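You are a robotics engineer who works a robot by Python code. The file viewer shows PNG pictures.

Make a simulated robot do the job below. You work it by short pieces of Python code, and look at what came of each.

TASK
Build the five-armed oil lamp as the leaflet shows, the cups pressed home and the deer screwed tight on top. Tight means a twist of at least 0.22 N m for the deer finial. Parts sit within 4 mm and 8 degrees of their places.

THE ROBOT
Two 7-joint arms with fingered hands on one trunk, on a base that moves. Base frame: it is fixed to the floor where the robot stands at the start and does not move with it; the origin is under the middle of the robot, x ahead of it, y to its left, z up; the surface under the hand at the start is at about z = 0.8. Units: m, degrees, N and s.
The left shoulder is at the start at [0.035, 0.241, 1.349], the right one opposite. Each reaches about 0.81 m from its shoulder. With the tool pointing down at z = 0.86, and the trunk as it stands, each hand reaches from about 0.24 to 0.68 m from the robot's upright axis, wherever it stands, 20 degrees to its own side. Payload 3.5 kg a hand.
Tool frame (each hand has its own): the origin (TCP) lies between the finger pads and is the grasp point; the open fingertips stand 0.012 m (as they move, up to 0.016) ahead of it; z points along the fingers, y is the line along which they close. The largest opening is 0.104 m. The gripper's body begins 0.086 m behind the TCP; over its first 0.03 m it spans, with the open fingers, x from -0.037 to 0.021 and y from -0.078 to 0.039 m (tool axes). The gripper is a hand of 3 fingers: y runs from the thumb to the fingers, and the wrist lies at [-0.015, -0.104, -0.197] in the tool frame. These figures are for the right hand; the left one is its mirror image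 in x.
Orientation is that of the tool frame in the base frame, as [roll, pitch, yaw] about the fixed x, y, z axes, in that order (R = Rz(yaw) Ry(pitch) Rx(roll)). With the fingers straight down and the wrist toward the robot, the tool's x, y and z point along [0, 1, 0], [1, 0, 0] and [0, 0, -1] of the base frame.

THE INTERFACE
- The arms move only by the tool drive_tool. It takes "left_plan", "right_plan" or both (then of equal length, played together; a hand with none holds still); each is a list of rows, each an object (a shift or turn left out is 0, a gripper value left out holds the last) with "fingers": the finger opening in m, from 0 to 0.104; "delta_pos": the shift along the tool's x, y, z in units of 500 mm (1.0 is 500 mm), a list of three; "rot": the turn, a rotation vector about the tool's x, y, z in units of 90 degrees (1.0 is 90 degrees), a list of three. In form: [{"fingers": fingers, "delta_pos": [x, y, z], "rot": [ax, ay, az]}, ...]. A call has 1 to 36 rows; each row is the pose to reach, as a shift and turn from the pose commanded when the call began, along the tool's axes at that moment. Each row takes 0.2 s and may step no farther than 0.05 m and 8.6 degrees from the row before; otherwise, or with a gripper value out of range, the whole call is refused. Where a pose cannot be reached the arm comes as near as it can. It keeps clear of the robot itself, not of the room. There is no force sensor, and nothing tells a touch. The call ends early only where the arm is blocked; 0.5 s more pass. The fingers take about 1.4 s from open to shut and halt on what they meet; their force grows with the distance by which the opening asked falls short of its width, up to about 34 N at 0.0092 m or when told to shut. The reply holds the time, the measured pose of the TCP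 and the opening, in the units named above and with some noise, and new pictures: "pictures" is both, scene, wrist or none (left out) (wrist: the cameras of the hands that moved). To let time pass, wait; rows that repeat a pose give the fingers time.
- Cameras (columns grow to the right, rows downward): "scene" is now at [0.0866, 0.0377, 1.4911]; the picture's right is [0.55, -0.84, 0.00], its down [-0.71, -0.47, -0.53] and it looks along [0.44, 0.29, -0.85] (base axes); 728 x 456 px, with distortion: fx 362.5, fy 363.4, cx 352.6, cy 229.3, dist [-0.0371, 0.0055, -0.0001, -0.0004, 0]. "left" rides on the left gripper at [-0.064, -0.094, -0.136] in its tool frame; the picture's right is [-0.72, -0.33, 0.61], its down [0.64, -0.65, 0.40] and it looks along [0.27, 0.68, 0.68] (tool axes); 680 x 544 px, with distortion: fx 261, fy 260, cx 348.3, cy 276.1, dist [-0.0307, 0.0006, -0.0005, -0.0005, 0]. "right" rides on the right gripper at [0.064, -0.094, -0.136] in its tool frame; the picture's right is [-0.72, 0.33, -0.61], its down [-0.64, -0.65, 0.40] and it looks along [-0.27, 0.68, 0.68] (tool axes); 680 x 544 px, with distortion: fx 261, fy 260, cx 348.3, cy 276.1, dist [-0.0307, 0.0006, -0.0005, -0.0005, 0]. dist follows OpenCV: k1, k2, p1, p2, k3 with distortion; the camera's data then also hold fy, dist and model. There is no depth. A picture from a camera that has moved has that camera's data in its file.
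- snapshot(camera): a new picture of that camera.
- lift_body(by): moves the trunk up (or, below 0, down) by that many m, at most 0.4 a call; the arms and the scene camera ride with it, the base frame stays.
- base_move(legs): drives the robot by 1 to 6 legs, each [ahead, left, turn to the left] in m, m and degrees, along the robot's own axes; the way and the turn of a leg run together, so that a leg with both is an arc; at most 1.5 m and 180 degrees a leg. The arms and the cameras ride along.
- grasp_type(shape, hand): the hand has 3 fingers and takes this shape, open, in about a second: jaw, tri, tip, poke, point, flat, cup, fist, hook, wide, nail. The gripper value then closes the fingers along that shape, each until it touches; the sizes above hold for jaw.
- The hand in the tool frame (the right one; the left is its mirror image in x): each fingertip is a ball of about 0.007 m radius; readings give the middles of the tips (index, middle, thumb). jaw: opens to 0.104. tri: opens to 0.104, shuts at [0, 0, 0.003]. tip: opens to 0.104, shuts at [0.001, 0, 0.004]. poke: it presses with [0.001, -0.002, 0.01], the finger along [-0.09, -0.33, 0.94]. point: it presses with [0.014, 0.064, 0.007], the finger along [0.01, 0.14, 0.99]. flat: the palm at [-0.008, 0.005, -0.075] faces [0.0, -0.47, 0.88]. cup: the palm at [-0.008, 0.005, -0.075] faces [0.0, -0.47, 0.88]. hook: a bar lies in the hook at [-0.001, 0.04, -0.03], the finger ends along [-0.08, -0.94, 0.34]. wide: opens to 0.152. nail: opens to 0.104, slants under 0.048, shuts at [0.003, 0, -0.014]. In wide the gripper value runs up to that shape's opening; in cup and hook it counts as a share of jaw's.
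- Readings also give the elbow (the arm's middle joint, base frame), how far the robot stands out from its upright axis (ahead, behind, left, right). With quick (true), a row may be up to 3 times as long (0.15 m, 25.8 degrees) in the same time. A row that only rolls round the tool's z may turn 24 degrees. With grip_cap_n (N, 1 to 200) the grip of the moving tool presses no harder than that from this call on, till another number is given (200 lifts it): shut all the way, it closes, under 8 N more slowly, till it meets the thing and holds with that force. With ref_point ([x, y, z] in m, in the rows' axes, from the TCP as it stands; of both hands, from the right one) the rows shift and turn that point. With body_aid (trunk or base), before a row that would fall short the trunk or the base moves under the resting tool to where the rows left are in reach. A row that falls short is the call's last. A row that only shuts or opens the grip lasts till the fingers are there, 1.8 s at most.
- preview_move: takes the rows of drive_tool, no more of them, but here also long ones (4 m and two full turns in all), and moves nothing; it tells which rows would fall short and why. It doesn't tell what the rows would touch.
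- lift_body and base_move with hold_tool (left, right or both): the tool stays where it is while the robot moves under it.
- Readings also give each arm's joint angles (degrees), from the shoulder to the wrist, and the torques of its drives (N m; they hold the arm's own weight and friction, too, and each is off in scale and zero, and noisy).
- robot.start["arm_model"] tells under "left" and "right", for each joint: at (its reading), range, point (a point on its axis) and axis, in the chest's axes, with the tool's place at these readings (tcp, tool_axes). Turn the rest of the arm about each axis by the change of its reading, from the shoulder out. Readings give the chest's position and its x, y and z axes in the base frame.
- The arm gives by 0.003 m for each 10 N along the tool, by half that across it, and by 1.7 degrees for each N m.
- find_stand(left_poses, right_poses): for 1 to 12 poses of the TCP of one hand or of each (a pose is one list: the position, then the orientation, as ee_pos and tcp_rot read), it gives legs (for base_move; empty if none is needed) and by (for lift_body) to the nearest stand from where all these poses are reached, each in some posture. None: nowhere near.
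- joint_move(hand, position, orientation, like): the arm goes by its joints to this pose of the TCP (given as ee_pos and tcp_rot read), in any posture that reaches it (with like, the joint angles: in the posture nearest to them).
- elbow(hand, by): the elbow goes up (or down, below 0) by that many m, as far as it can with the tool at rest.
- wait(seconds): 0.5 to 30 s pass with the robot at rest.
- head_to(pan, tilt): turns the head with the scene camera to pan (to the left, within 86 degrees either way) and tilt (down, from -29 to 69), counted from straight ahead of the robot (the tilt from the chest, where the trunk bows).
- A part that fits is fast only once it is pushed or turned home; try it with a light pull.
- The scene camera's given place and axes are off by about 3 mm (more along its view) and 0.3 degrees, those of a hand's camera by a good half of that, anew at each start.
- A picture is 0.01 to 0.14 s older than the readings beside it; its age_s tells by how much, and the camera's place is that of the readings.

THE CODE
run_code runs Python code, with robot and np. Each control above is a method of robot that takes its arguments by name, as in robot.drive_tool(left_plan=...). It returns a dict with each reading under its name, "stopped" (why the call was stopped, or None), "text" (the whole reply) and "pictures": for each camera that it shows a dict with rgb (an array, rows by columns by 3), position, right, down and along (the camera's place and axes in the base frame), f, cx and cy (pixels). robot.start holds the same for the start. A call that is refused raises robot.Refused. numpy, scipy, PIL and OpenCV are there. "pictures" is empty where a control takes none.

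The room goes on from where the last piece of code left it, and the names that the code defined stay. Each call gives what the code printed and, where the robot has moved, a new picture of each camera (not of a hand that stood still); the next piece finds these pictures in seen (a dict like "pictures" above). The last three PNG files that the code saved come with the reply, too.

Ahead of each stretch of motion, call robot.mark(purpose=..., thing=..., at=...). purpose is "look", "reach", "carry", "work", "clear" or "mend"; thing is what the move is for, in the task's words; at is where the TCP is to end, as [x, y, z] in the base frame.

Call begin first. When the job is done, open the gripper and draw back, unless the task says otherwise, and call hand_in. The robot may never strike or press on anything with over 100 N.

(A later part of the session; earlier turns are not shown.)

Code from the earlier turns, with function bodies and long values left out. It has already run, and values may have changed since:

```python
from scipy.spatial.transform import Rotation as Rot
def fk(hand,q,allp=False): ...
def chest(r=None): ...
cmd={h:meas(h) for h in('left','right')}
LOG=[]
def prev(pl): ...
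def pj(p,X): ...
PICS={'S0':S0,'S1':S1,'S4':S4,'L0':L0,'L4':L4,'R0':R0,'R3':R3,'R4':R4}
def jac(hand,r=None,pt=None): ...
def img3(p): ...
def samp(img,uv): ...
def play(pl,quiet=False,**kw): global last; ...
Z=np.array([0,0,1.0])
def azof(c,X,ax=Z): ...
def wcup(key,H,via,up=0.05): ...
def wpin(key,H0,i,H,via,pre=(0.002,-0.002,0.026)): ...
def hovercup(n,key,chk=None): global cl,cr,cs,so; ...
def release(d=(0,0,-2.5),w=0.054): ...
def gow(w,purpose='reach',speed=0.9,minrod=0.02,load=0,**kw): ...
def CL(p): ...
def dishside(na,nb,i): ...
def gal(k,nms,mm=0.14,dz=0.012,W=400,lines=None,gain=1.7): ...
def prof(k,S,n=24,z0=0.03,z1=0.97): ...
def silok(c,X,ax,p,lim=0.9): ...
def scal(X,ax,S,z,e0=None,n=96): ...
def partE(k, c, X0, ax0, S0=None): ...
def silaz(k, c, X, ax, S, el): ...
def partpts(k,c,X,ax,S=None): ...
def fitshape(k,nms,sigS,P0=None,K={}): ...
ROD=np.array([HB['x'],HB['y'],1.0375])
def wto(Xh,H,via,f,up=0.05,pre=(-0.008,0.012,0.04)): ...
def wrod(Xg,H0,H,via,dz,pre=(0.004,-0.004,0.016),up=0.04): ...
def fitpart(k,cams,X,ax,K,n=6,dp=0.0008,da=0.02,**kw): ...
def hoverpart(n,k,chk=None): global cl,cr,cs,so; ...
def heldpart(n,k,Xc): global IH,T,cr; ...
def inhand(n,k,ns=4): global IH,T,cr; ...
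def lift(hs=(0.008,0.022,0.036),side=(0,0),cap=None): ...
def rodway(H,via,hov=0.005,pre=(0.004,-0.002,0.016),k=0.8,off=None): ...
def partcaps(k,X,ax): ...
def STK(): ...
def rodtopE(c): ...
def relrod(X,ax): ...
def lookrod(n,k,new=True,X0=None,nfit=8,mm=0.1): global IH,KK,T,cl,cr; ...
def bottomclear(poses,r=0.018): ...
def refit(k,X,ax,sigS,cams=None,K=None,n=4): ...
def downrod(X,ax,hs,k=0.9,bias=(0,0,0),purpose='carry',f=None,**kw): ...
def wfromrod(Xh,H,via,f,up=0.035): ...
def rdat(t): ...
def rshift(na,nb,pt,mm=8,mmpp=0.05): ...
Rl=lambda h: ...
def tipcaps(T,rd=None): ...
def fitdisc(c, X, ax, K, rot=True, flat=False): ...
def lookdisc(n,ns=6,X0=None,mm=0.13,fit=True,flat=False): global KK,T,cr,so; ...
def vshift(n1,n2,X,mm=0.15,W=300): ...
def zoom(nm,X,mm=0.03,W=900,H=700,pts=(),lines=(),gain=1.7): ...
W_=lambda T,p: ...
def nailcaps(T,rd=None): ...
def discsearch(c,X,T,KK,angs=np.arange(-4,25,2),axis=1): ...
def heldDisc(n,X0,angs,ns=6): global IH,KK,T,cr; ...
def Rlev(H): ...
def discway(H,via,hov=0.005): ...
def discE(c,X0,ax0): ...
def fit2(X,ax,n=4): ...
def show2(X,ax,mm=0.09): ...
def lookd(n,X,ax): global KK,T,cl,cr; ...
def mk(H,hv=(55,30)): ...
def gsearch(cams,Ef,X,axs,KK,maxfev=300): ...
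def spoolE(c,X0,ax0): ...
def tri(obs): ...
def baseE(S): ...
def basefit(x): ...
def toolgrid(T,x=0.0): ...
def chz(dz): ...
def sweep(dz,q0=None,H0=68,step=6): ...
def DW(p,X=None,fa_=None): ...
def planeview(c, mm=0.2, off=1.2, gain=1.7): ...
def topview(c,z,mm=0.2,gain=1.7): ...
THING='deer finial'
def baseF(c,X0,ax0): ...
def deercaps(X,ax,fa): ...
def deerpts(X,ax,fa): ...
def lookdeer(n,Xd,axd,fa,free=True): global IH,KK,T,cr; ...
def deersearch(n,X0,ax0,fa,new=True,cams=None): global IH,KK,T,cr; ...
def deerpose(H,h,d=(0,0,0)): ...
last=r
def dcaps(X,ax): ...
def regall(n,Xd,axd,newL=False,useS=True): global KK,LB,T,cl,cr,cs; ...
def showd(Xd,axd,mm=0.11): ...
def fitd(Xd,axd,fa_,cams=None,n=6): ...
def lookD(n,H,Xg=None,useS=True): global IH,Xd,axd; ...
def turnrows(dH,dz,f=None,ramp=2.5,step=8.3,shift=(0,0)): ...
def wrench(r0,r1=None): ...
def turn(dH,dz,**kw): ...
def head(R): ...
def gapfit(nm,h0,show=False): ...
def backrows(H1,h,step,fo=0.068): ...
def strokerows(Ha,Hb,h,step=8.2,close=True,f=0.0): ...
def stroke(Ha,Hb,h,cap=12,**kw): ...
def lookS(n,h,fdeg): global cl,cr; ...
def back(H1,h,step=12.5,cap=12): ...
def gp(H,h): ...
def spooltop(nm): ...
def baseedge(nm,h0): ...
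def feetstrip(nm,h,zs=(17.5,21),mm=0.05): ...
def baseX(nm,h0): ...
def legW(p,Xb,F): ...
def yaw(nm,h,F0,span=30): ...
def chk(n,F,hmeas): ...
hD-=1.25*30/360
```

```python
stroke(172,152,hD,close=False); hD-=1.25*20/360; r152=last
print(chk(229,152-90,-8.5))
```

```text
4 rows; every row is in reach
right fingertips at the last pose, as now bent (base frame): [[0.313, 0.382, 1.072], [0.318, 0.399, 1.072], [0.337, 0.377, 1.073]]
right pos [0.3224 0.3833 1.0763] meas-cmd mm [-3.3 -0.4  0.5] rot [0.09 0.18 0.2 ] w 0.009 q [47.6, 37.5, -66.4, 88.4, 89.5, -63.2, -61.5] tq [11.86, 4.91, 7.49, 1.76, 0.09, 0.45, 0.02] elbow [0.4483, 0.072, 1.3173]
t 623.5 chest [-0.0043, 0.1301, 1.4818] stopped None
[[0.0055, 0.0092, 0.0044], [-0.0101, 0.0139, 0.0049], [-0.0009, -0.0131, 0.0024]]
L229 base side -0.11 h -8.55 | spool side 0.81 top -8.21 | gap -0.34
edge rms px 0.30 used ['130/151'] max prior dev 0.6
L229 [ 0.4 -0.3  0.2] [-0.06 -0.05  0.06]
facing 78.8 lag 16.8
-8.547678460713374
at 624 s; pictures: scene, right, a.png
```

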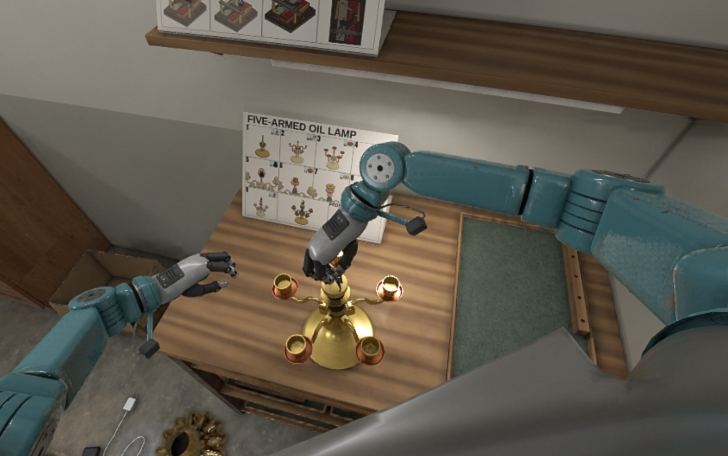

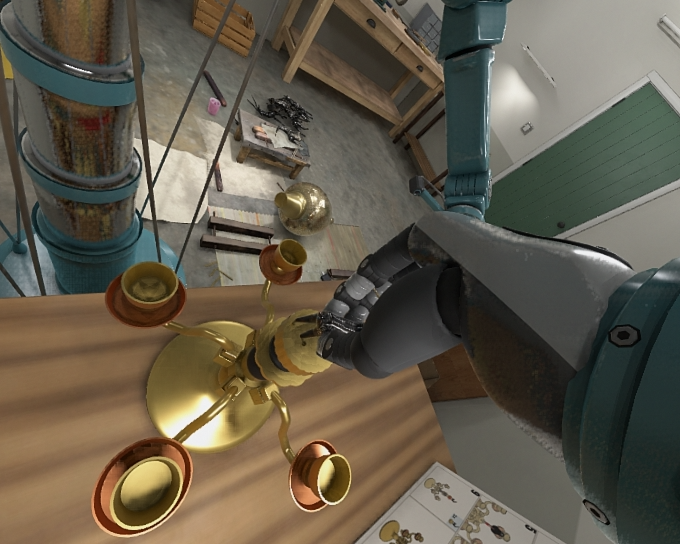

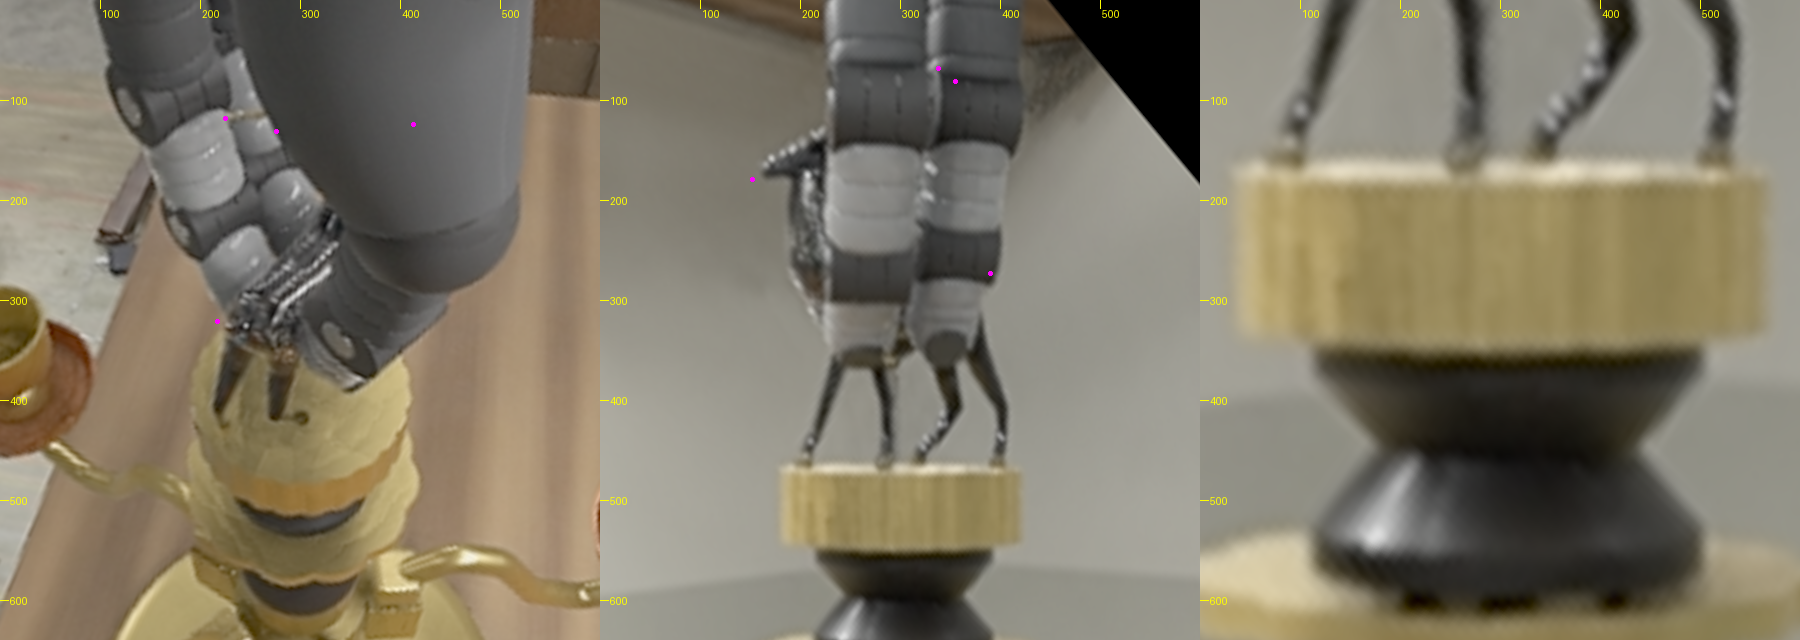

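```python
ks=[k for k in PICS if k.startswith('L') and k[1:].isdigit() and int(k[1:])>=210]
from scipy.ndimage import gaussian_filter1d
for k in ks:
    try:
        c=CL(PICS[k]); az=azof(c,ROD,Z); e1=np.cross(Z,az); g=img3(c).mean(2,keepdims=True)
        zs=np.arange(-35,14,0.05)/1000
        def prof(r,angs):
            P=np.array([[ROD+r*(np.cos(a)*az+np.sin(a)*e1)+Z*z for a in np.radians(angs)] for z in zs])
            uv=pj(c,P.reshape(-1,3)); return samp(g,uv[:,None,:]).reshape(len(zs),-1).mean(1)
        p=prof(0.024,np.linspace(-25,25,21)); d=np.gradient(gaussian_filter1d(p,6))
        def pk(lo,hi,s):
            m=(zs*1000>lo)&(zs*1000<hi); w=np.clip(s*d[m],0,None); w=np.clip(w-0.4*w.max(),0,None); return (w*zs[m]).sum()/w.sum()*1000
        a=pk(-11,-1,1); b=pk(-34,-26,-1)
        print(k,'base lower edge %.2f spool foot %.2f diff %.2f'%(a,b,a-b))
    except Exception as e: print(k,e)
```

```text
L210 base lower edge -6.24 spool foot -30.65 diff 24.42
L211 base lower edge -6.20 spool foot -30.71 diff 24.51
L212 base lower edge -6.48 spool foot -30.57 diff 24.09
L213 base lower edge -6.14 spool foot -30.68 diff 24.54
L214 base lower edge -6.18 spool foot -30.57 diff 24.39
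L215 base lower edge -5.58 spool foot -30.23 diff 24.65
L216 base lower edge -6.29 spool foot -30.82 diff 24.53
L217 base lower edge -6.33 spool foot -30.59 diff 24.26
L218 base lower edge -6.73 spool foot -30.59 diff 23.86
L219 base lower edge -7.20 spool foot -30.65 diff 23.45
L220 base lower edge -7.56 spool foot -30.60 diff 23.04
L221 base lower edge -7.49 spool foot -30.47 diff 22.99
L222 base lower edge -7.49 spool foot -30.47 diff 22.98
L223 base lower edge -8.01 spool foot -30.76 diff 22.75
L224 base lower edge -8.04 spool foot -30.60 diff 22.56
L225 base lower edge -8.23 spool foot -30.73 diff 22.50
L226 base lower edge -8.17 spool foot -30.59 diff 22.42
L227 base lower edge -8.21 spool foot -30.59 diff 22.38
L228 base lower edge -8.64 spool foot -30.97 diff 22.34
L229 base lower edge -8.52 spool foot -30.81 diff 22.29
at 624 s; pictures: none, as the robot has not moved
```

```python
def edges(k):
    c=CL(PICS[k]); az=azof(c,ROD,Z); e1=np.cross(Z,az); g=img3(c).mean(2,keepdims=True); zs=np.arange(-35,14,0.05)/1000
    P=np.array([[ROD+0.024*(np.cos(a)*az+np.sin(a)*e1)+Z*z for a in np.radians(np.linspace(-25,25,21))] for z in zs])
    p=samp(g,pj(c,P.reshape(-1,3))[:,None,:]).reshape(len(zs),-1).mean(1); d=np.gradient(gaussian_filter1d(p,6))
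    def pk(lo,hi,s):
        m=(zs*1000>lo)&(zs*1000<hi); w=np.clip(s*d[m],0,None); w=np.clip(w-0.4*w.max(),0,None); return (w*zs[m]).sum()/w.sum()*1000
    a=pk(-11,-1,1); b=pk(-34,-26,-1); print(k,'base lower edge %.2f spool foot %.2f diff %.2f'%(a,b,a-b))
stroke(152,122,hD,close=False); hD-=1.25*30/360; r122=last
print(chk(230,122-90,-8.6)); edges('L230')
```

```text
6 rows; every row is in reach
right fingertips at the last pose, as now bent (base frame): [[0.314, 0.387, 1.072], [0.325, 0.399, 1.071], [0.332, 0.372, 1.073]]
right pos [0.3235 0.3821 1.0762] meas-cmd mm [-1.7 -1.2  0.5] rot [-0.33  0.15  0.4 ] w 0.0097 q [41.2, 43.3, -65.1, 102.3, 66.4, -50.5, -20.0] tq [10.34, 5.25, 7.75, 2.77, 0.17, 0.61, 0.11] elbow [0.449, 0.0309, 1.3087]
t 625.1 chest [-0.0039, 0.1292, 1.4818] stopped None
[[0.0061, 0.0088, 0.003], [-0.01, 0.0148, 0.0051], [-0.0018, -0.0139, 0.003]]
L230 base side 0.58 h -8.56 | spool side 1.20 top -8.29 | gap -0.27
edge rms px 0.29 used ['129/151'] max prior dev 0.9
L230 [ 0.3 -0.3  0.3] [-0.09 -0.07  0.07]
facing 61.2 lag 29.2
-8.5588991202257
L230 base lower edge -8.55 spool foot -30.82 diff 22.27
at 625 s; pictures: scene, right, a.png
```

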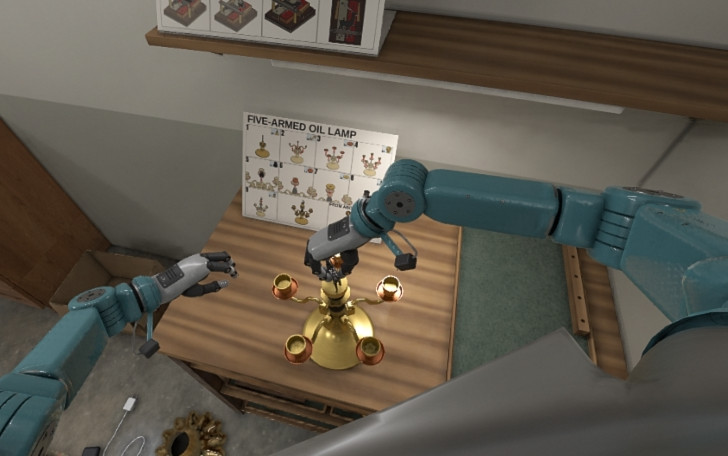

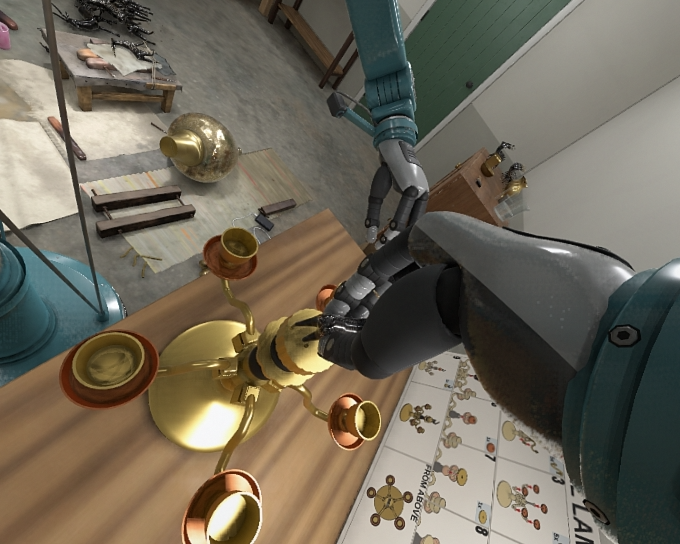

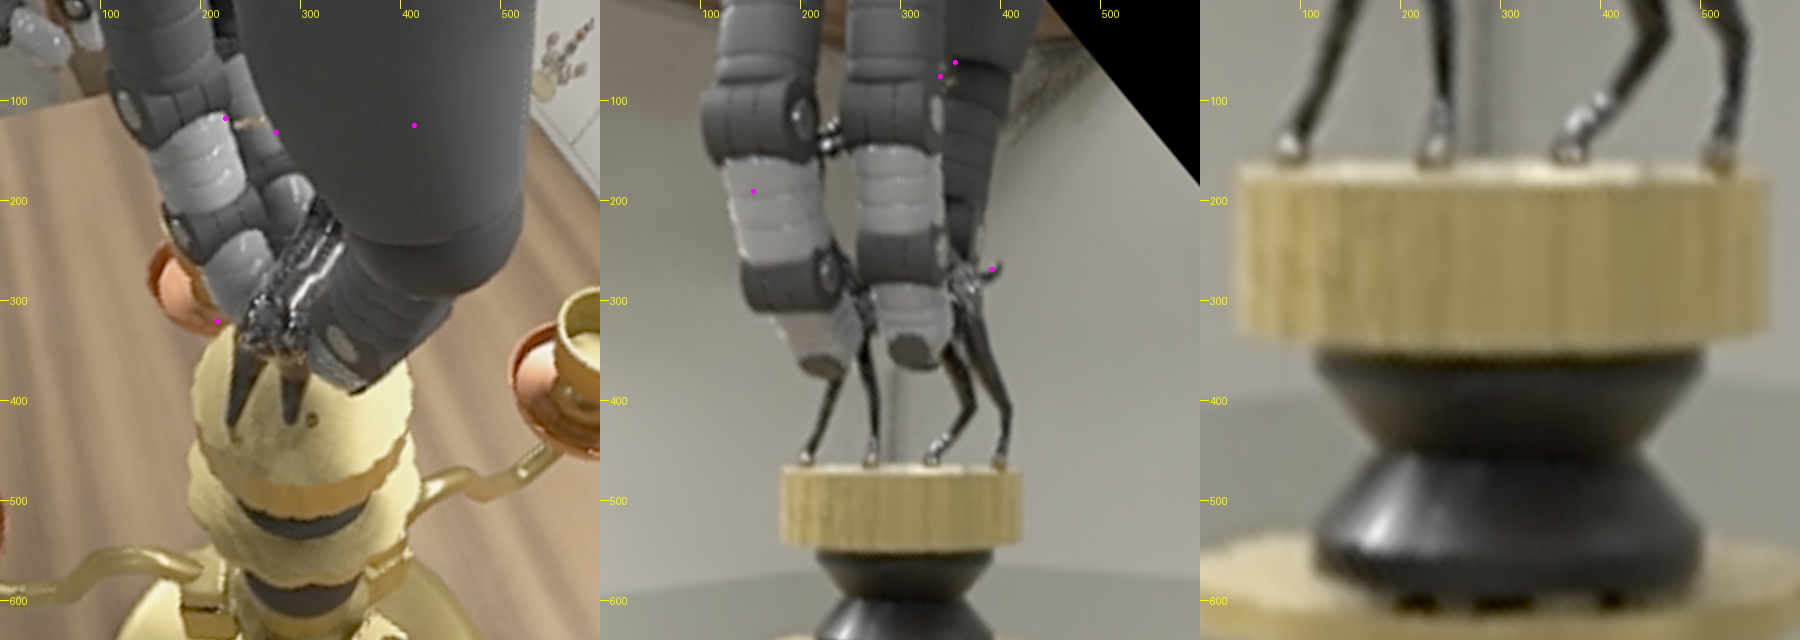

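```python
s=robot.snapshot(camera='right'); print([k for k in s]); print(s['text'][:1500])
r=robot.preview_move(right_plan=[{'delta_pos':[0,0,0]}]); print([k for k in r])
for c_,r_ in LOG[-40:]:
    H=head(c_['right'][1]); 
    Rm=Rot.from_euler('xyz',r_['right_tcp_rot'],degrees=True).as_matrix()
    print('%.1f H %.0f w %.4f'%(r_['time'],H,r_['right_width']),np.degrees(Rot.from_matrix(Rm@c_['right'][1].T).as_rotvec()).round(2),r_['right_joint torques'])
```

```text
['stopped', 'text', 'taken', 'pictures']
taken
['stopped', 'text', 'every row is in reach', 'right fingertips at the last pose, as now bent (base frame)', 'pictures']
478.6 H 360 w 0.0684 [-0.1  0.  -0.2] [-4.15, 5.91, 5.16, 2.22, -0.08, 0.52, -0.1]
482.7 H 360 w 0.0251 [-0.1  0.  -0.2] [-4.32, 6.02, 5.13, 2.57, -0.12, 0.62, -0.07]
483.7 H 360 w 0.0247 [-0.1  0.  -0.2] [-4.83, 6.08, 5.5, 2.86, -0.09, 0.57, -0.04]
488.2 H 68 w 0.0238 [-0.02  0.03  0.17] [7.77, 1.7, 4.43, 3.62, -0.22, 0.86, -0.1]
490.1 H 68 w 0.0238 [-0.34  0.05  0.2 ] [6.81, 1.02, 3.88, 3.93, -0.3, 0.72, -0.04]
491.6 H 68 w 0.0238 [-0.34  0.05  0.2 ] [6.72, 1.81, 3.92, 3.85, -0.32, 0.76, -0.04]
493.1 H 68 w 0.0533 [-0.34  0.05  0.2 ] [6.56, 1.55, 3.95, 3.88, -0.27, 0.74, -0.07]
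496.0 H 70 w 0.0537 [ 0.07  0.19 -0.2 ] [7.91, 10.24, 6.64, 2.42, 0.06, 0.8, -0.03]
500.8 H 70 w 0.0405 [-0.09  0.03  0.09] [10.06, 8.78, 3.73, 3.21, 0.41, 0.58, -0.05]
502.7 H 70 w 0.0179 [-0.13 -0.06 -0.01] [11.08, 9.74, 4.22, 3.53, 0.63, 0.56, -0.03]
503.8 H 70 w 0.0162 [-0.16 -0.16  0.09] [10.7, 10.9, 5.63, 2.86, 0.66, 0.63, -0.12]
506.1 H 118 w 0.0163 [-0.09 -0.35 -0.01] [6.67, 10.15, 7.27, 1.96, 0.6, 0.78, -0.04]
514.2 H 206 w 0.0157 [-0.    0.11 -0.32] [12.98, 0.11, 5.43, 2.46, 0.67, 0.0, -0.11]
515.4 H 206 w 0.0157 [ 0.05  0.11 -0.33] [13.14, 0.17, 5.22, 2.65, 0.71, -0.03, -0.09]
516.3 H 206 w 0.0158 [-0.17  0.33 -0.31] [13.12, -0.62, 4.81, 2.49, 0.56, 0.67, -0.2]
518.3 H 156 w 0.0158 [-0.2   0.06  0.07] [10.38, 4.2, 5.99, 3.01, 0.27, 0.32, -0.03]
522.4 H 22 w 0.0158 [ 0.12 -0.03 -0.33] [7.05, -3.47, 1.14, 4.7, -0.29, 0.14, -0.05]
529.5 H 202 w 0.0283 [ 0.2  -0.24 -0.2 ] [12.62, 0.88, 5.26, 2.49, 0.56, 0.08, -0.04]
535.6 H 22 w 0.0115 [-0.24 -0.21  0.3 ] [7.28, -3.98, 1.11, 5.85, -0.01, 0.08, -0.09]
541.6 H 202 w 0.0308 [-0.17  0.15 -0.2 ] [13.27, 0.29, 5.38, 1.98, 0.56, -0.04, -0.04]
547.8 H 22 w 0.0093 [-0.17  0.15 -0.1 ] [8.46, -3.0, 1.67, 5.6, -0.23, 0.87, 0.07]
553.7 H 202 w 0.0326 [-0.09 -0.04  0.2 ] [12.3, 0.99, 5.27, 1.91, 0.5, 0.07, -0.02]
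560.2 H 22 w 0.0107 [ 0.39 -0.17  0.2 ] [7.53, -2.13, 2.67, 4.77, -0.42, 0.15, -0.07]
566.2 H 202 w 0.0297 [-0.04  0.09 -0.1 ] [12.79, 0.58, 5.29, 2.19, 0.51, 0.04, -0.04]
572.3 H 22 w 0.0115 [ 0.06  0.13 -0.3 ] [8.35, -2.6, 2.9, 5.33, -0.57, 0.28, -0.04]
578.3 H 202 w 0.0306 [0.02 0.22 0.  ] [13.04, 0.71, 5.34, 2.26, 0.52, 0.1, -0.04]
584.8 H 22 w 0.0128 [-0.04  0.09  0.  ] [7.78, -1.23, 2.76, 4.73, -0.54, 0.02, -0.08]
590.7 H 202 w 0.0316 [ 0.22 -0.02  0.1 ] [12.45, 1.23, 5.6, 2.17, 0.61, 0.1, -0.06]
595.2 H 102 w 0.0089 [ 0.02 -0.1  -0.1 ] [8.0, 4.36, 6.19, 3.49, 0.05, 0.14, -0.06]
598.1 H 22 w 0.0086 [ 0.04 -0.09  0.1 ] [7.61, -1.63, 2.67, 5.43, -0.42, 0.43, -0.03]
604.1 H 202 w 0.0312 [-0.09 -0.04  0.2 ] [13.06, 1.02, 5.39, 2.12, 0.54, 0.07, -0.02]
608.0 H 142 w 0.0115 [ 0.02 -0.14 -0.  ] [10.4, 3.9, 6.49, 1.84, 0.33, 0.22, -0.1]
609.9 H 102 w 0.0124 [-0.12  0.08 -0.2 ] [8.48, 3.87, 6.49, 3.82, 0.14, 0.39, -0.01]
611.8 H 67 w 0.0127 [ 0.14 -0.17 -0.1 ] [6.51, 1.35, 4.29, 4.19, 0.1, 0.52, -0.02]
613.4 H 37 w 0.0108 [ 0.28 -0.04 -0.1 ] [6.84, -0.67, 3.31, 4.63, -0.1, 0.26, -0.05]
614.2 H 22 w 0.0117 [ 0.13 -0.06 -0.1 ] [7.18, -2.06, 2.73, 4.67, -0.21, 0.2, -0.01]
619.9 H 202 w 0.0312 [-0.22  0.02 -0.2 ] [12.9, 1.34, 5.54, 2.0, 0.52, 0.09, -0.02]
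622.3 H 172 w 0.0089 [0.04 0.3  0.2 ] [12.28, 3.79, 6.82, 1.09, 0.15, 0.12, -0.01]
623.5 H 152 w 0.0090 [0.09 0.18 0.2 ] [11.86, 4.91, 7.49, 1.76, 0.09, 0.45, 0.02]
625.1 H 122 w 0.0097 [-0.33  0.15  0.4 ] [10.34, 5.25, 7.75, 2.77, 0.17, 0.61, 0.11]
at 625 s; pictures: scene
```

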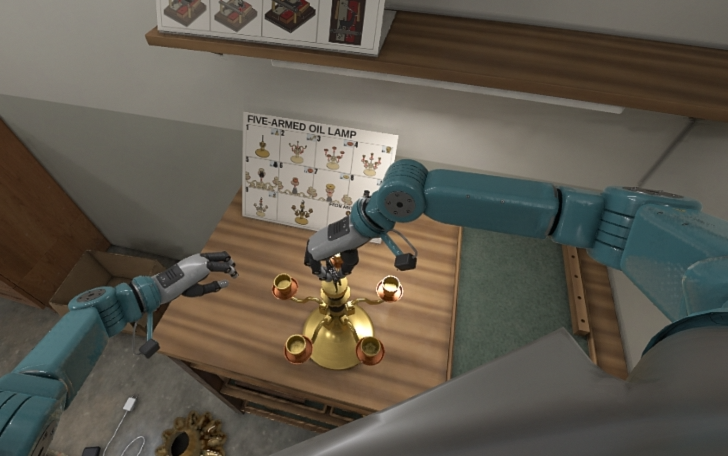

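```python
X0,R0=cmd['right']
rows=[(X0,R0,0.0)]*3+[(*gp(122-d,hD),0.0) for d in (2,4,6)]
pl={'right':rows}; r=prev(pl); assert 'every row' in r['text']
robot.mark(purpose='work',thing=THING,at=rows[-1][0].tolist()); play(pl,grip_cap_n=34); print(last['right_fingertips']); r116=last
print(chk(231,116-90+10,-8.6)); edges('L231')
```

```text
6 rows; every row is in reach
right fingertips at the last pose, as now bent (base frame): [[0.315, 0.387, 1.073], [0.328, 0.4, 1.071], [0.332, 0.371, 1.073]]
right pos [0.3261 0.3805 1.0714] meas-cmd mm [ 1.  -2.8 -4.3] rot [-0.22  0.    0.3 ] w 0.0067 q [39.0, 43.7, -64.2, 104.3, 59.5, -49.8, -10.7] tq [12.82, 1.33, 10.05, 5.58, 0.68, 2.06, 0.26] elbow [0.4497, 0.0258, 1.3035]
t 626.5 chest [-0.0028, 0.1295, 1.4816] stopped None
[[0.0056, 0.0072, 0.0034], [-0.0131, 0.0126, 0.0048], [-0.002, -0.0091, 0.0018]]
L231 base side 0.58 h -8.49 | spool side 1.36 top -8.20 | gap -0.29
edge rms px 0.29 used ['128/151'] max prior dev 1.1
L231 [ 0.3 -0.3  0.6] [-0.11 -0.06  0.06]
facing 55.5 lag 19.5
-8.492464523407788
L231 base lower edge -8.48 spool foot -30.79 diff 22.30
at 627 s; pictures: scene, right, a.png
```

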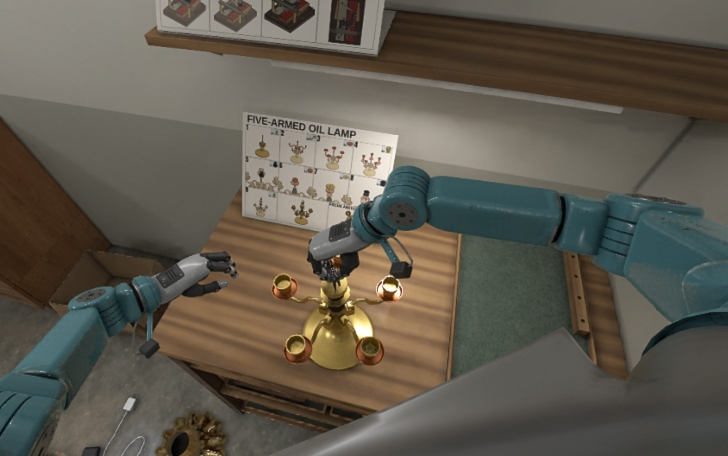

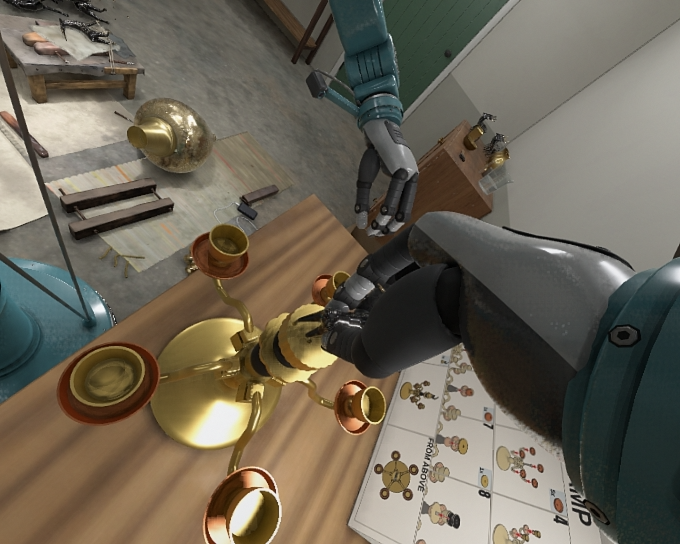

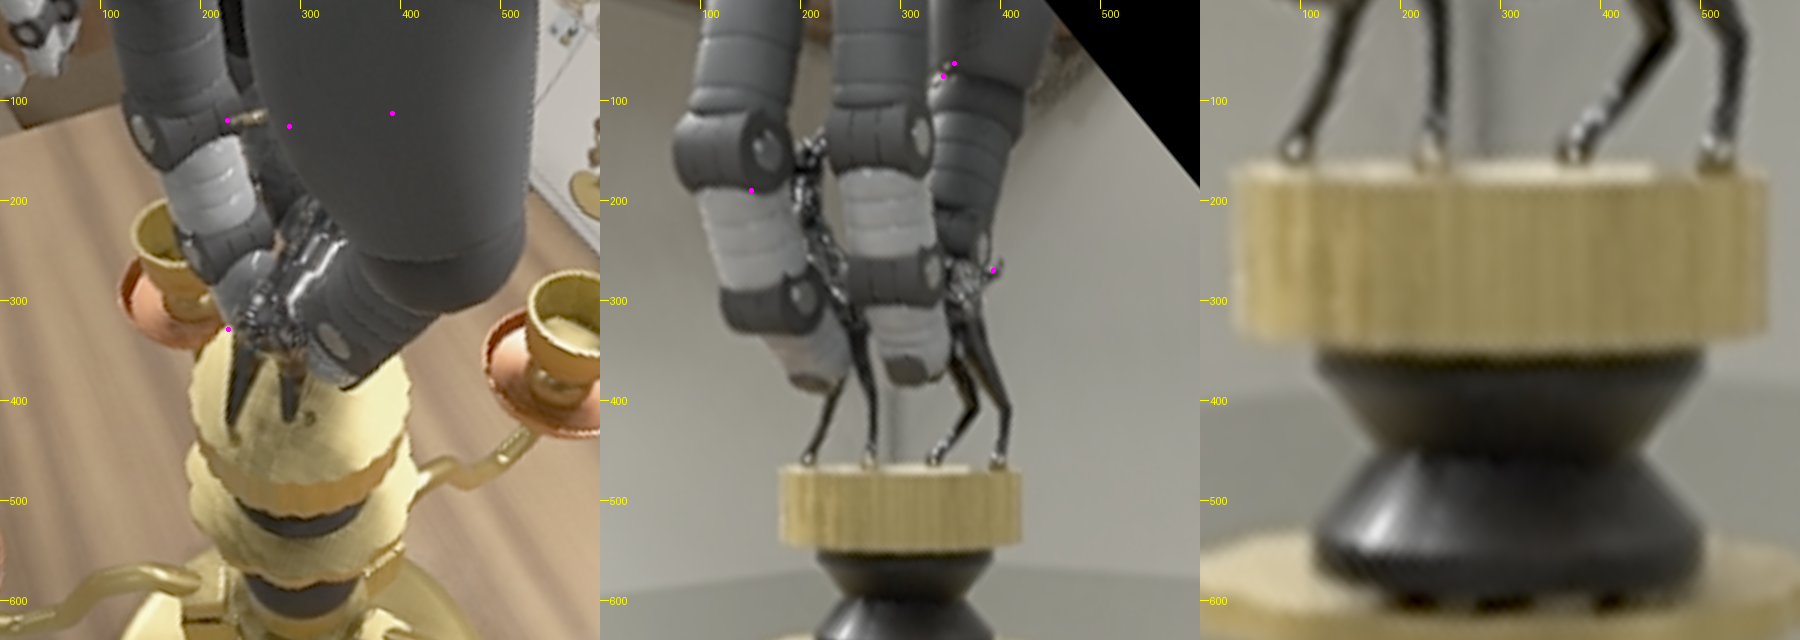

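```python
# gravity model from the logged light-load readings
def gfeat(r):
    c,Rc=chest(r); x,R,pts,axs=fk('right',r['right_joint angles'],True); pts=c+pts@Rc.T; axs=axs@Rc.T; x=c+Rc@x; R=Rc@R
    return pts,axs,x,R
L_=[(c_,r_) for c_,r_ in LOG if 'right_joint torques' in r_]
print(len(L_))
def feats(r):
    pts,axs,x,R=gfeat(r); g=np.array([0,0,9.81])
    # point masses at the joint points and three near the hand
    P=[(k,pts[k]) for k in (3,4,5,6)]+[(7,x),(7,x+R[:,0]*0.1),(7,x+R[:,1]*0.1),(7,x+R[:,2]*0.1)]
    F=np.zeros((7,len(P)))
    for j in range(7):
        for i,(k,p) in enumerate(P):
            if k>j: F[j,i]=np.dot(axs[j],np.cross(p-pts[j],g))
    return F
A=np.array([feats(r) for c,r in L_]); T=np.array([r['right_joint torques'] for c,r in L_])
dev=np.array([np.linalg.norm(np.array(r['right_ee_pos'])-c['right'][0]) for c,r in L_]); ok=dev<0.003; ok[-12:]=False
GM=[]
for j in range(7):
    Xj=np.c_[A[:,j,:],np.ones(len(A))]; m=ok.copy()
    for it in range(6):
        w=np.linalg.solve(Xj[m].T@Xj[m]+1e-6*np.eye(Xj.shape[1]),Xj[m].T@T[m,j]); e=T[:,j]-Xj@w; s=1.48*np.median(abs(e[m])); m=ok&(abs(e)<2.5*s)
    GM.append(w); print(j,'sd %.3f n %d'%(s,m.sum()))
def resid(r): return np.array(r['right_joint torques'])-np.array([np.r_[feats(r)[j],1]@GM[j] for j in range(7)])
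def wr(r):
    d=resid(r); J=jac('right',r,np.r_[ROD[:2],1.075]).T; w=1/np.array([0.6,0.6,0.3,0.3,0.07,0.07,0.035]); Aw=J*w[:,None]
    pr=np.diag([1/30,1/30,1/30,1/0.25,1/0.25,1/2.]); M=Aw.T@Aw+pr@pr; x=np.linalg.solve(M,Aw.T@(-d*w)); return x,np.sqrt(np.diag(np.linalg.inv(M)))
for c_,r_ in LOG[-14:]:
    x,sd=wr(r_); print('H %.0f'%head(c_['right'][1]),resid(r_).round(2),'W',x.round(2),'sd tz %.3f'%sd[5])
```

```text
251
0 sd 0.392 n 185
1 sd 0.457 n 197
2 sd 0.165 n 178
3 sd 0.227 n 181
4 sd 0.074 n 182
5 sd 0.085 n 175
6 sd 0.036 n 198
H 202 [-0.52  0.34  0.07  0.22  0.05  0.08  0.02] W [ 0.35  0.29  0.24 -0.1   0.    0.08] sd tz 0.106
H 102 [-0.4   0.9   0.35  0.32  0.   -0.69  0.02] W [-0.77  4.78 -3.5   0.05  0.16  0.16] sd tz 0.109
H 22 [ 0.11 -0.56 -0.5   1.29  0.07  0.    0.05] W [ 2.43  1.56 -3.28 -0.13  0.08  0.01] sd tz 0.121
H 202 [ 0.05  0.14 -0.16  0.25 -0.03  0.06  0.06] W [ 0.46  0.09  0.09 -0.03  0.11  0.05] sd tz 0.106
H 142 [ 0.1   0.8   0.11 -0.58 -0.13 -0.38 -0.02] W [-1.77  1.41 -0.65  0.08 -0.09 -0.1 ] sd tz 0.126
H 102 [-0.02  0.4   0.54  0.76  0.11 -0.44  0.07] W [-0.14  4.18 -4.34  0.05  0.16  0.18] sd tz 0.110
H 67 [-1.04 -0.78 -0.6   0.44  0.42 -0.15  0.06] W [ 1.95  1.72 -0.63  0.03  0.04  0.09] sd tz 0.109
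H 37 [-0.56 -0.79 -0.51  0.58  0.37 -0.24  0.03] W [ 2.28  1.99 -1.69  0.04  0.    0.1 ] sd tz 0.119
H 22 [-0.45 -1.14 -0.63  0.59  0.29 -0.21  0.07] W [ 2.85  1.34 -1.66  0.02  0.09  0.17] sd tz 0.122
H 202 [-0.16  0.46 -0.06  0.23 -0.05  0.08  0.06] W [ 0.23  0.24  0.16 -0.08  0.08  0.09] sd tz 0.108
H 172 [ 0.45  1.75  0.67 -0.99 -0.46 -0.16  0.07] W [-3.49  0.9  -1.01  0.   -0.09  0.09] sd tz 0.124
H 152 [ 0.99  2.14  1.08 -0.46 -0.44 -0.04  0.1 ] W [-3.1   1.53 -2.6  -0.08  0.13  0.24] sd tz 0.128
H 122 [ 0.87  1.84  1.37  0.22 -0.09 -0.17  0.19] W [-2.07  3.52 -4.95 -0.09  0.09  0.32] sd tz 0.121
H 116 [ 3.65 -2.18  3.76  2.9   0.49  1.25  0.34] W [  1.41  -0.42 -11.51   0.08   0.13   0.29] sd tz 0.122
at 627 s; pictures: none, as the robot has not moved
```

```python
rows=[(*gp(116-d,hD-dz),0.0) for d,dz in ((1.5,2),(4,3),(7,3))]; hD-=3
pl={'right':rows}; r=prev(pl); assert 'every row' in r['text']
robot.mark(purpose='work',thing=THING,at=rows[-1][0].tolist()); play(pl); print(last['right_fingertips']); r109=last
x,sd=wr(last); print(resid(last).round(2),x.round(2))
print(chk(232,109-90+20,-8.6)); edges('L232')
```

```text
3 rows; every row is in reach
right fingertips at the last pose, as now bent (base frame): [[0.316, 0.388, 1.07], [0.332, 0.399, 1.069], [0.329, 0.374, 1.072]]
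right pos [0.3242 0.3817 1.07  ] meas-cmd mm [-0.7 -1.6 -2.7] rot [-0.    0.32  0.5 ] w 0.0066 q [36.5, 43.4, -62.6, 106.3, 51.9, -50.2, -0.7] tq [12.91, 1.72, 9.71, 5.58, 0.39, 2.37, 0.27] elbow [0.4459, 0.015, 1.2986]
t 627.6 chest [-0.0027, 0.1291, 1.4816] stopped None
[[0.0068, 0.0071, 0.0033], [-0.0132, 0.0102, 0.0029], [-0.002, -0.0091, 0.0018]]
[ 4.02 -1.8   3.53  2.75  0.27  1.54  0.35] [  1.18  -1.79 -10.09  -0.04   0.01   0.28]
L232 base side 0.22 h -8.58 | spool side 1.01 top -8.26 | gap -0.32
edge rms px 0.31 used ['128/151'] max prior dev 0.8
L232 [ 0.4 -0.6  0.6] [-0.07 -0.06  0.07]
facing 54.5 lag 15.5
-8.576690768941312
L232 base lower edge -8.58 spool foot -30.88 diff 22.30
at 628 s; pictures: scene, right, a.png
```

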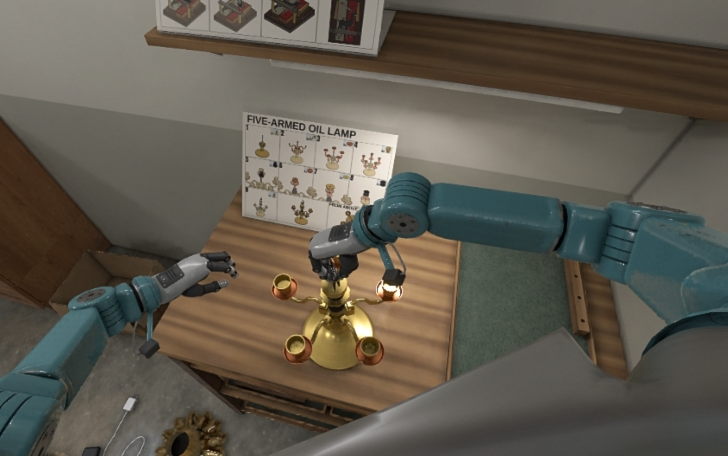

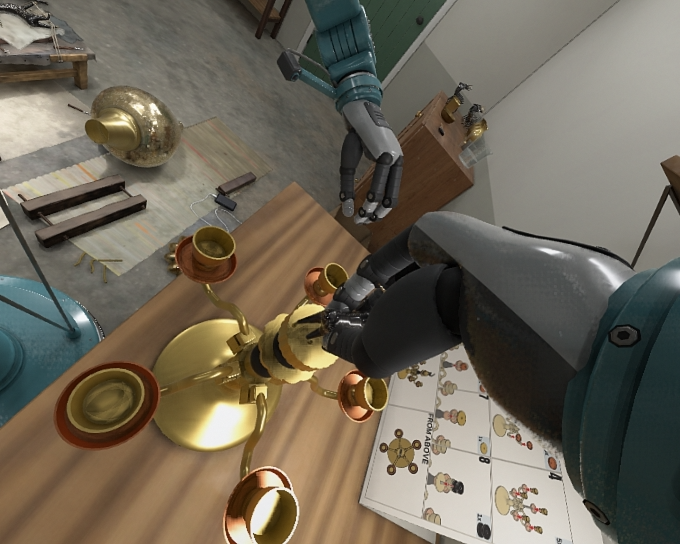

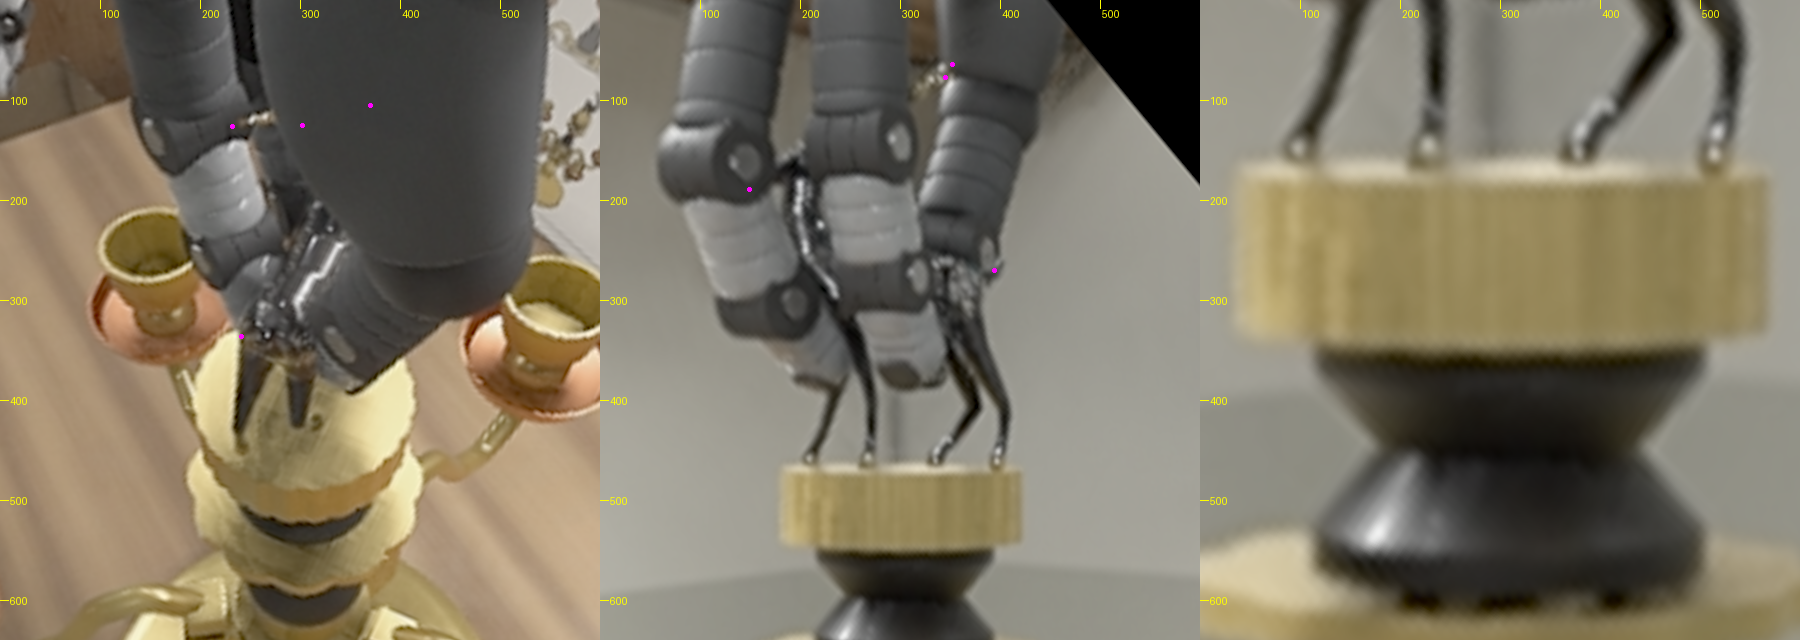

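```python
rows=[(*gp(109-d,hD),0.0) for d in (2.5,5.5,8)]
pl={'right':rows}; r=prev(pl); assert 'every row' in r['text']
robot.mark(purpose='work',thing=THING,at=rows[-1][0].tolist()); play(pl); print(last['right_fingertips']); r101=last
x,sd=wr(last); print(resid(last).round(2),x.round(2))
print(chk(233,101-90+25,-8.6)); edges('L233')
```

```text
3 rows; every row is in reach
right fingertips at the last pose, as now bent (base frame): [[0.317, 0.388, 1.07], [0.335, 0.394, 1.07], [0.328, 0.373, 1.072]]
right pos [0.324  0.3817 1.07  ] meas-cmd mm [-0.8 -1.6 -2.7] rot [0.39 0.08 0.6 ] w 0.0063 q [33.2, 42.8, -60.3, 109.3, 42.2, -52.4, 11.1] tq [11.97, 0.83, 9.14, 6.15, 0.32, 2.06, 0.41] elbow [0.4377, 0.0129, 1.2882]
t 628.5 chest [-0.0027, 0.1293, 1.4816] stopped None
[[0.0068, 0.0071, 0.0033], [-0.0124, 0.0103, 0.0025], [-0.0031, -0.0087, 0.0012]]
[ 3.46 -2.66  3.15  3.12  0.29  1.23  0.49] [  2.32  -0.55 -10.74   0.12   0.12   0.46]
L233 base side 0.57 h -8.54 | spool side 1.14 top -8.26 | gap -0.28
edge rms px 0.31 used ['129/151'] max prior dev 1.1
L233 [ 0.4 -0.5  0.7] [-0.08 -0.05  0.06]
facing 49.5 lag 13.5
-8.53959765195674
L233 base lower edge -8.57 spool foot -30.85 diff 22.28
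at 629 s; pictures: scene, right, a.png
```

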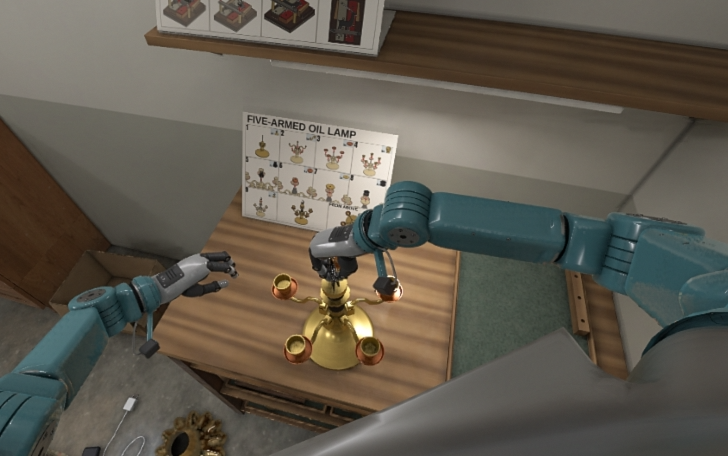

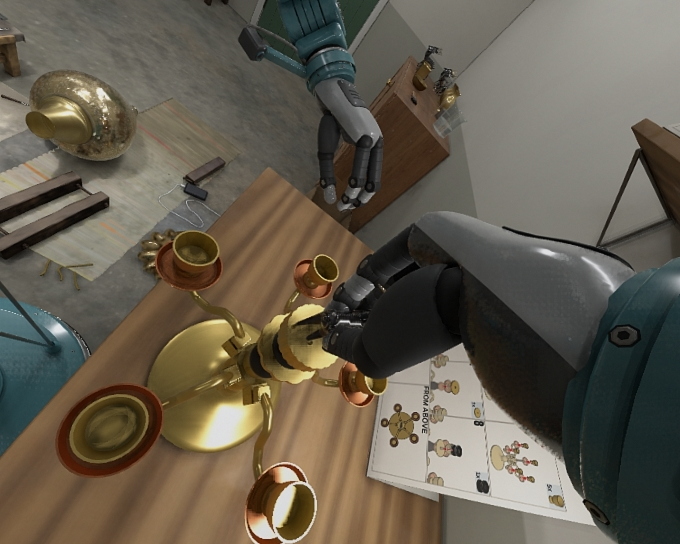

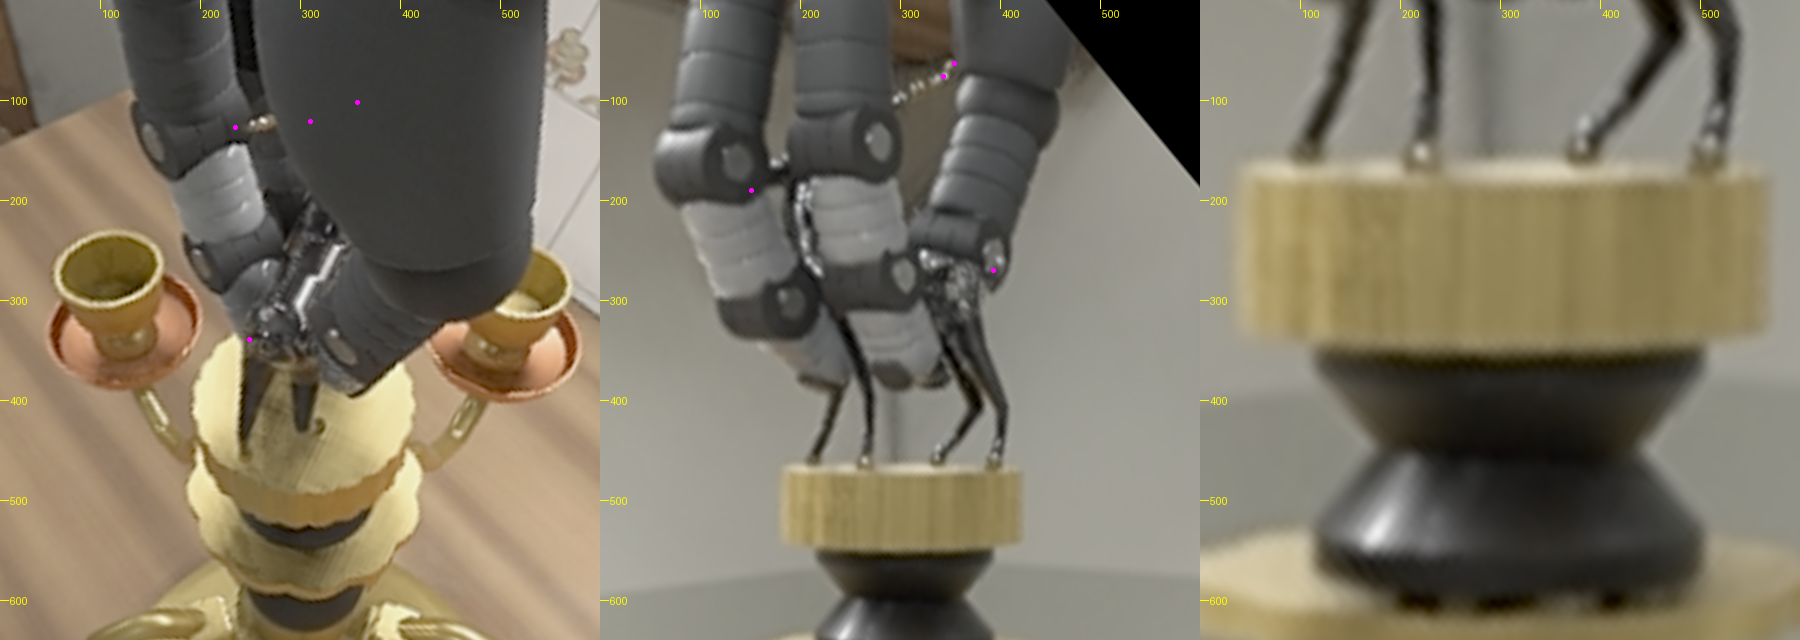

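```python
J=jac('right',last,np.r_[ROD[:2],1.075]); print('q7 column',J[:,6].round(3))
rows=[(*gp(101-d,hD),0.0) for d in (2.5,5)]
pl={'right':rows}; r=prev(pl); assert 'every row' in r['text']
robot.mark(purpose='work',thing=THING,at=rows[-1][0].tolist()); play(pl); print(last['right_fingertips']); r96=last
x,sd=wr(last); print(resid(last).round(2),x.round(2))
print(chk(234,96-90+25,-8.6)); edges('L234')
def camrot(n=30):
    rs=[robot.snapshot(camera='right')['pictures']['right'] for _ in range(n)]
    Rs=Rot.from_matrix([np.c_[q['right'],q['down'],q['along']] for q in rs]); return Rs.mean(),np.mean([q['position'] for q in rs],0),np.degrees((Rs*Rs.mean().inv()).as_rotvec()).std(0)
cT=camrot(12); print(cT[1],cT[2])
```

```text
q7 column [-0.031  0.007  0.01  -0.124  0.595 -0.794]
2 rows; every row is in reach
right fingertips at the last pose, as now bent (base frame): [[0.317, 0.388, 1.07], [0.335, 0.393, 1.07], [0.328, 0.373, 1.072]]
right pos [0.3238 0.3817 1.0698] meas-cmd mm [-0.9 -1.6 -2.9] rot [ 0.21 -0.08  0.8 ] w 0.0064 q [31.3, 42.1, -59.0, 110.7, 36.7, -54.6, 17.6] tq [11.74, 1.27, 9.11, 6.16, 0.07, 1.87, 0.41] elbow [0.43, 0.0082, 1.2809]
t 629.2 chest [-0.0027, 0.1297, 1.4816] stopped None
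[[0.0068, 0.0071, 0.0033], [-0.0105, 0.01, 0.0031], [-0.0031, -0.0087, 0.0012]]
[ 3.43 -2.16  3.24  3.01  0.1   1.05  0.49] [  1.59   0.26 -11.14   0.1    0.12   0.49]
L234 base side 0.79 h -8.43 | spool side 1.37 top -8.14 | gap -0.28
edge rms px 0.28 used ['126/151'] max prior dev 0.9
L234 [ 0.3 -0.3  0.6] [-0.09 -0.05  0.08]
facing 45.5 lag 14.5
-8.427397786193024
L234 base lower edge -8.45 spool foot -30.73 diff 22.28
[0.2722 0.2811 1.2049] [0. 0. 0.]
at 629 s; pictures: scene, right, a.png
```

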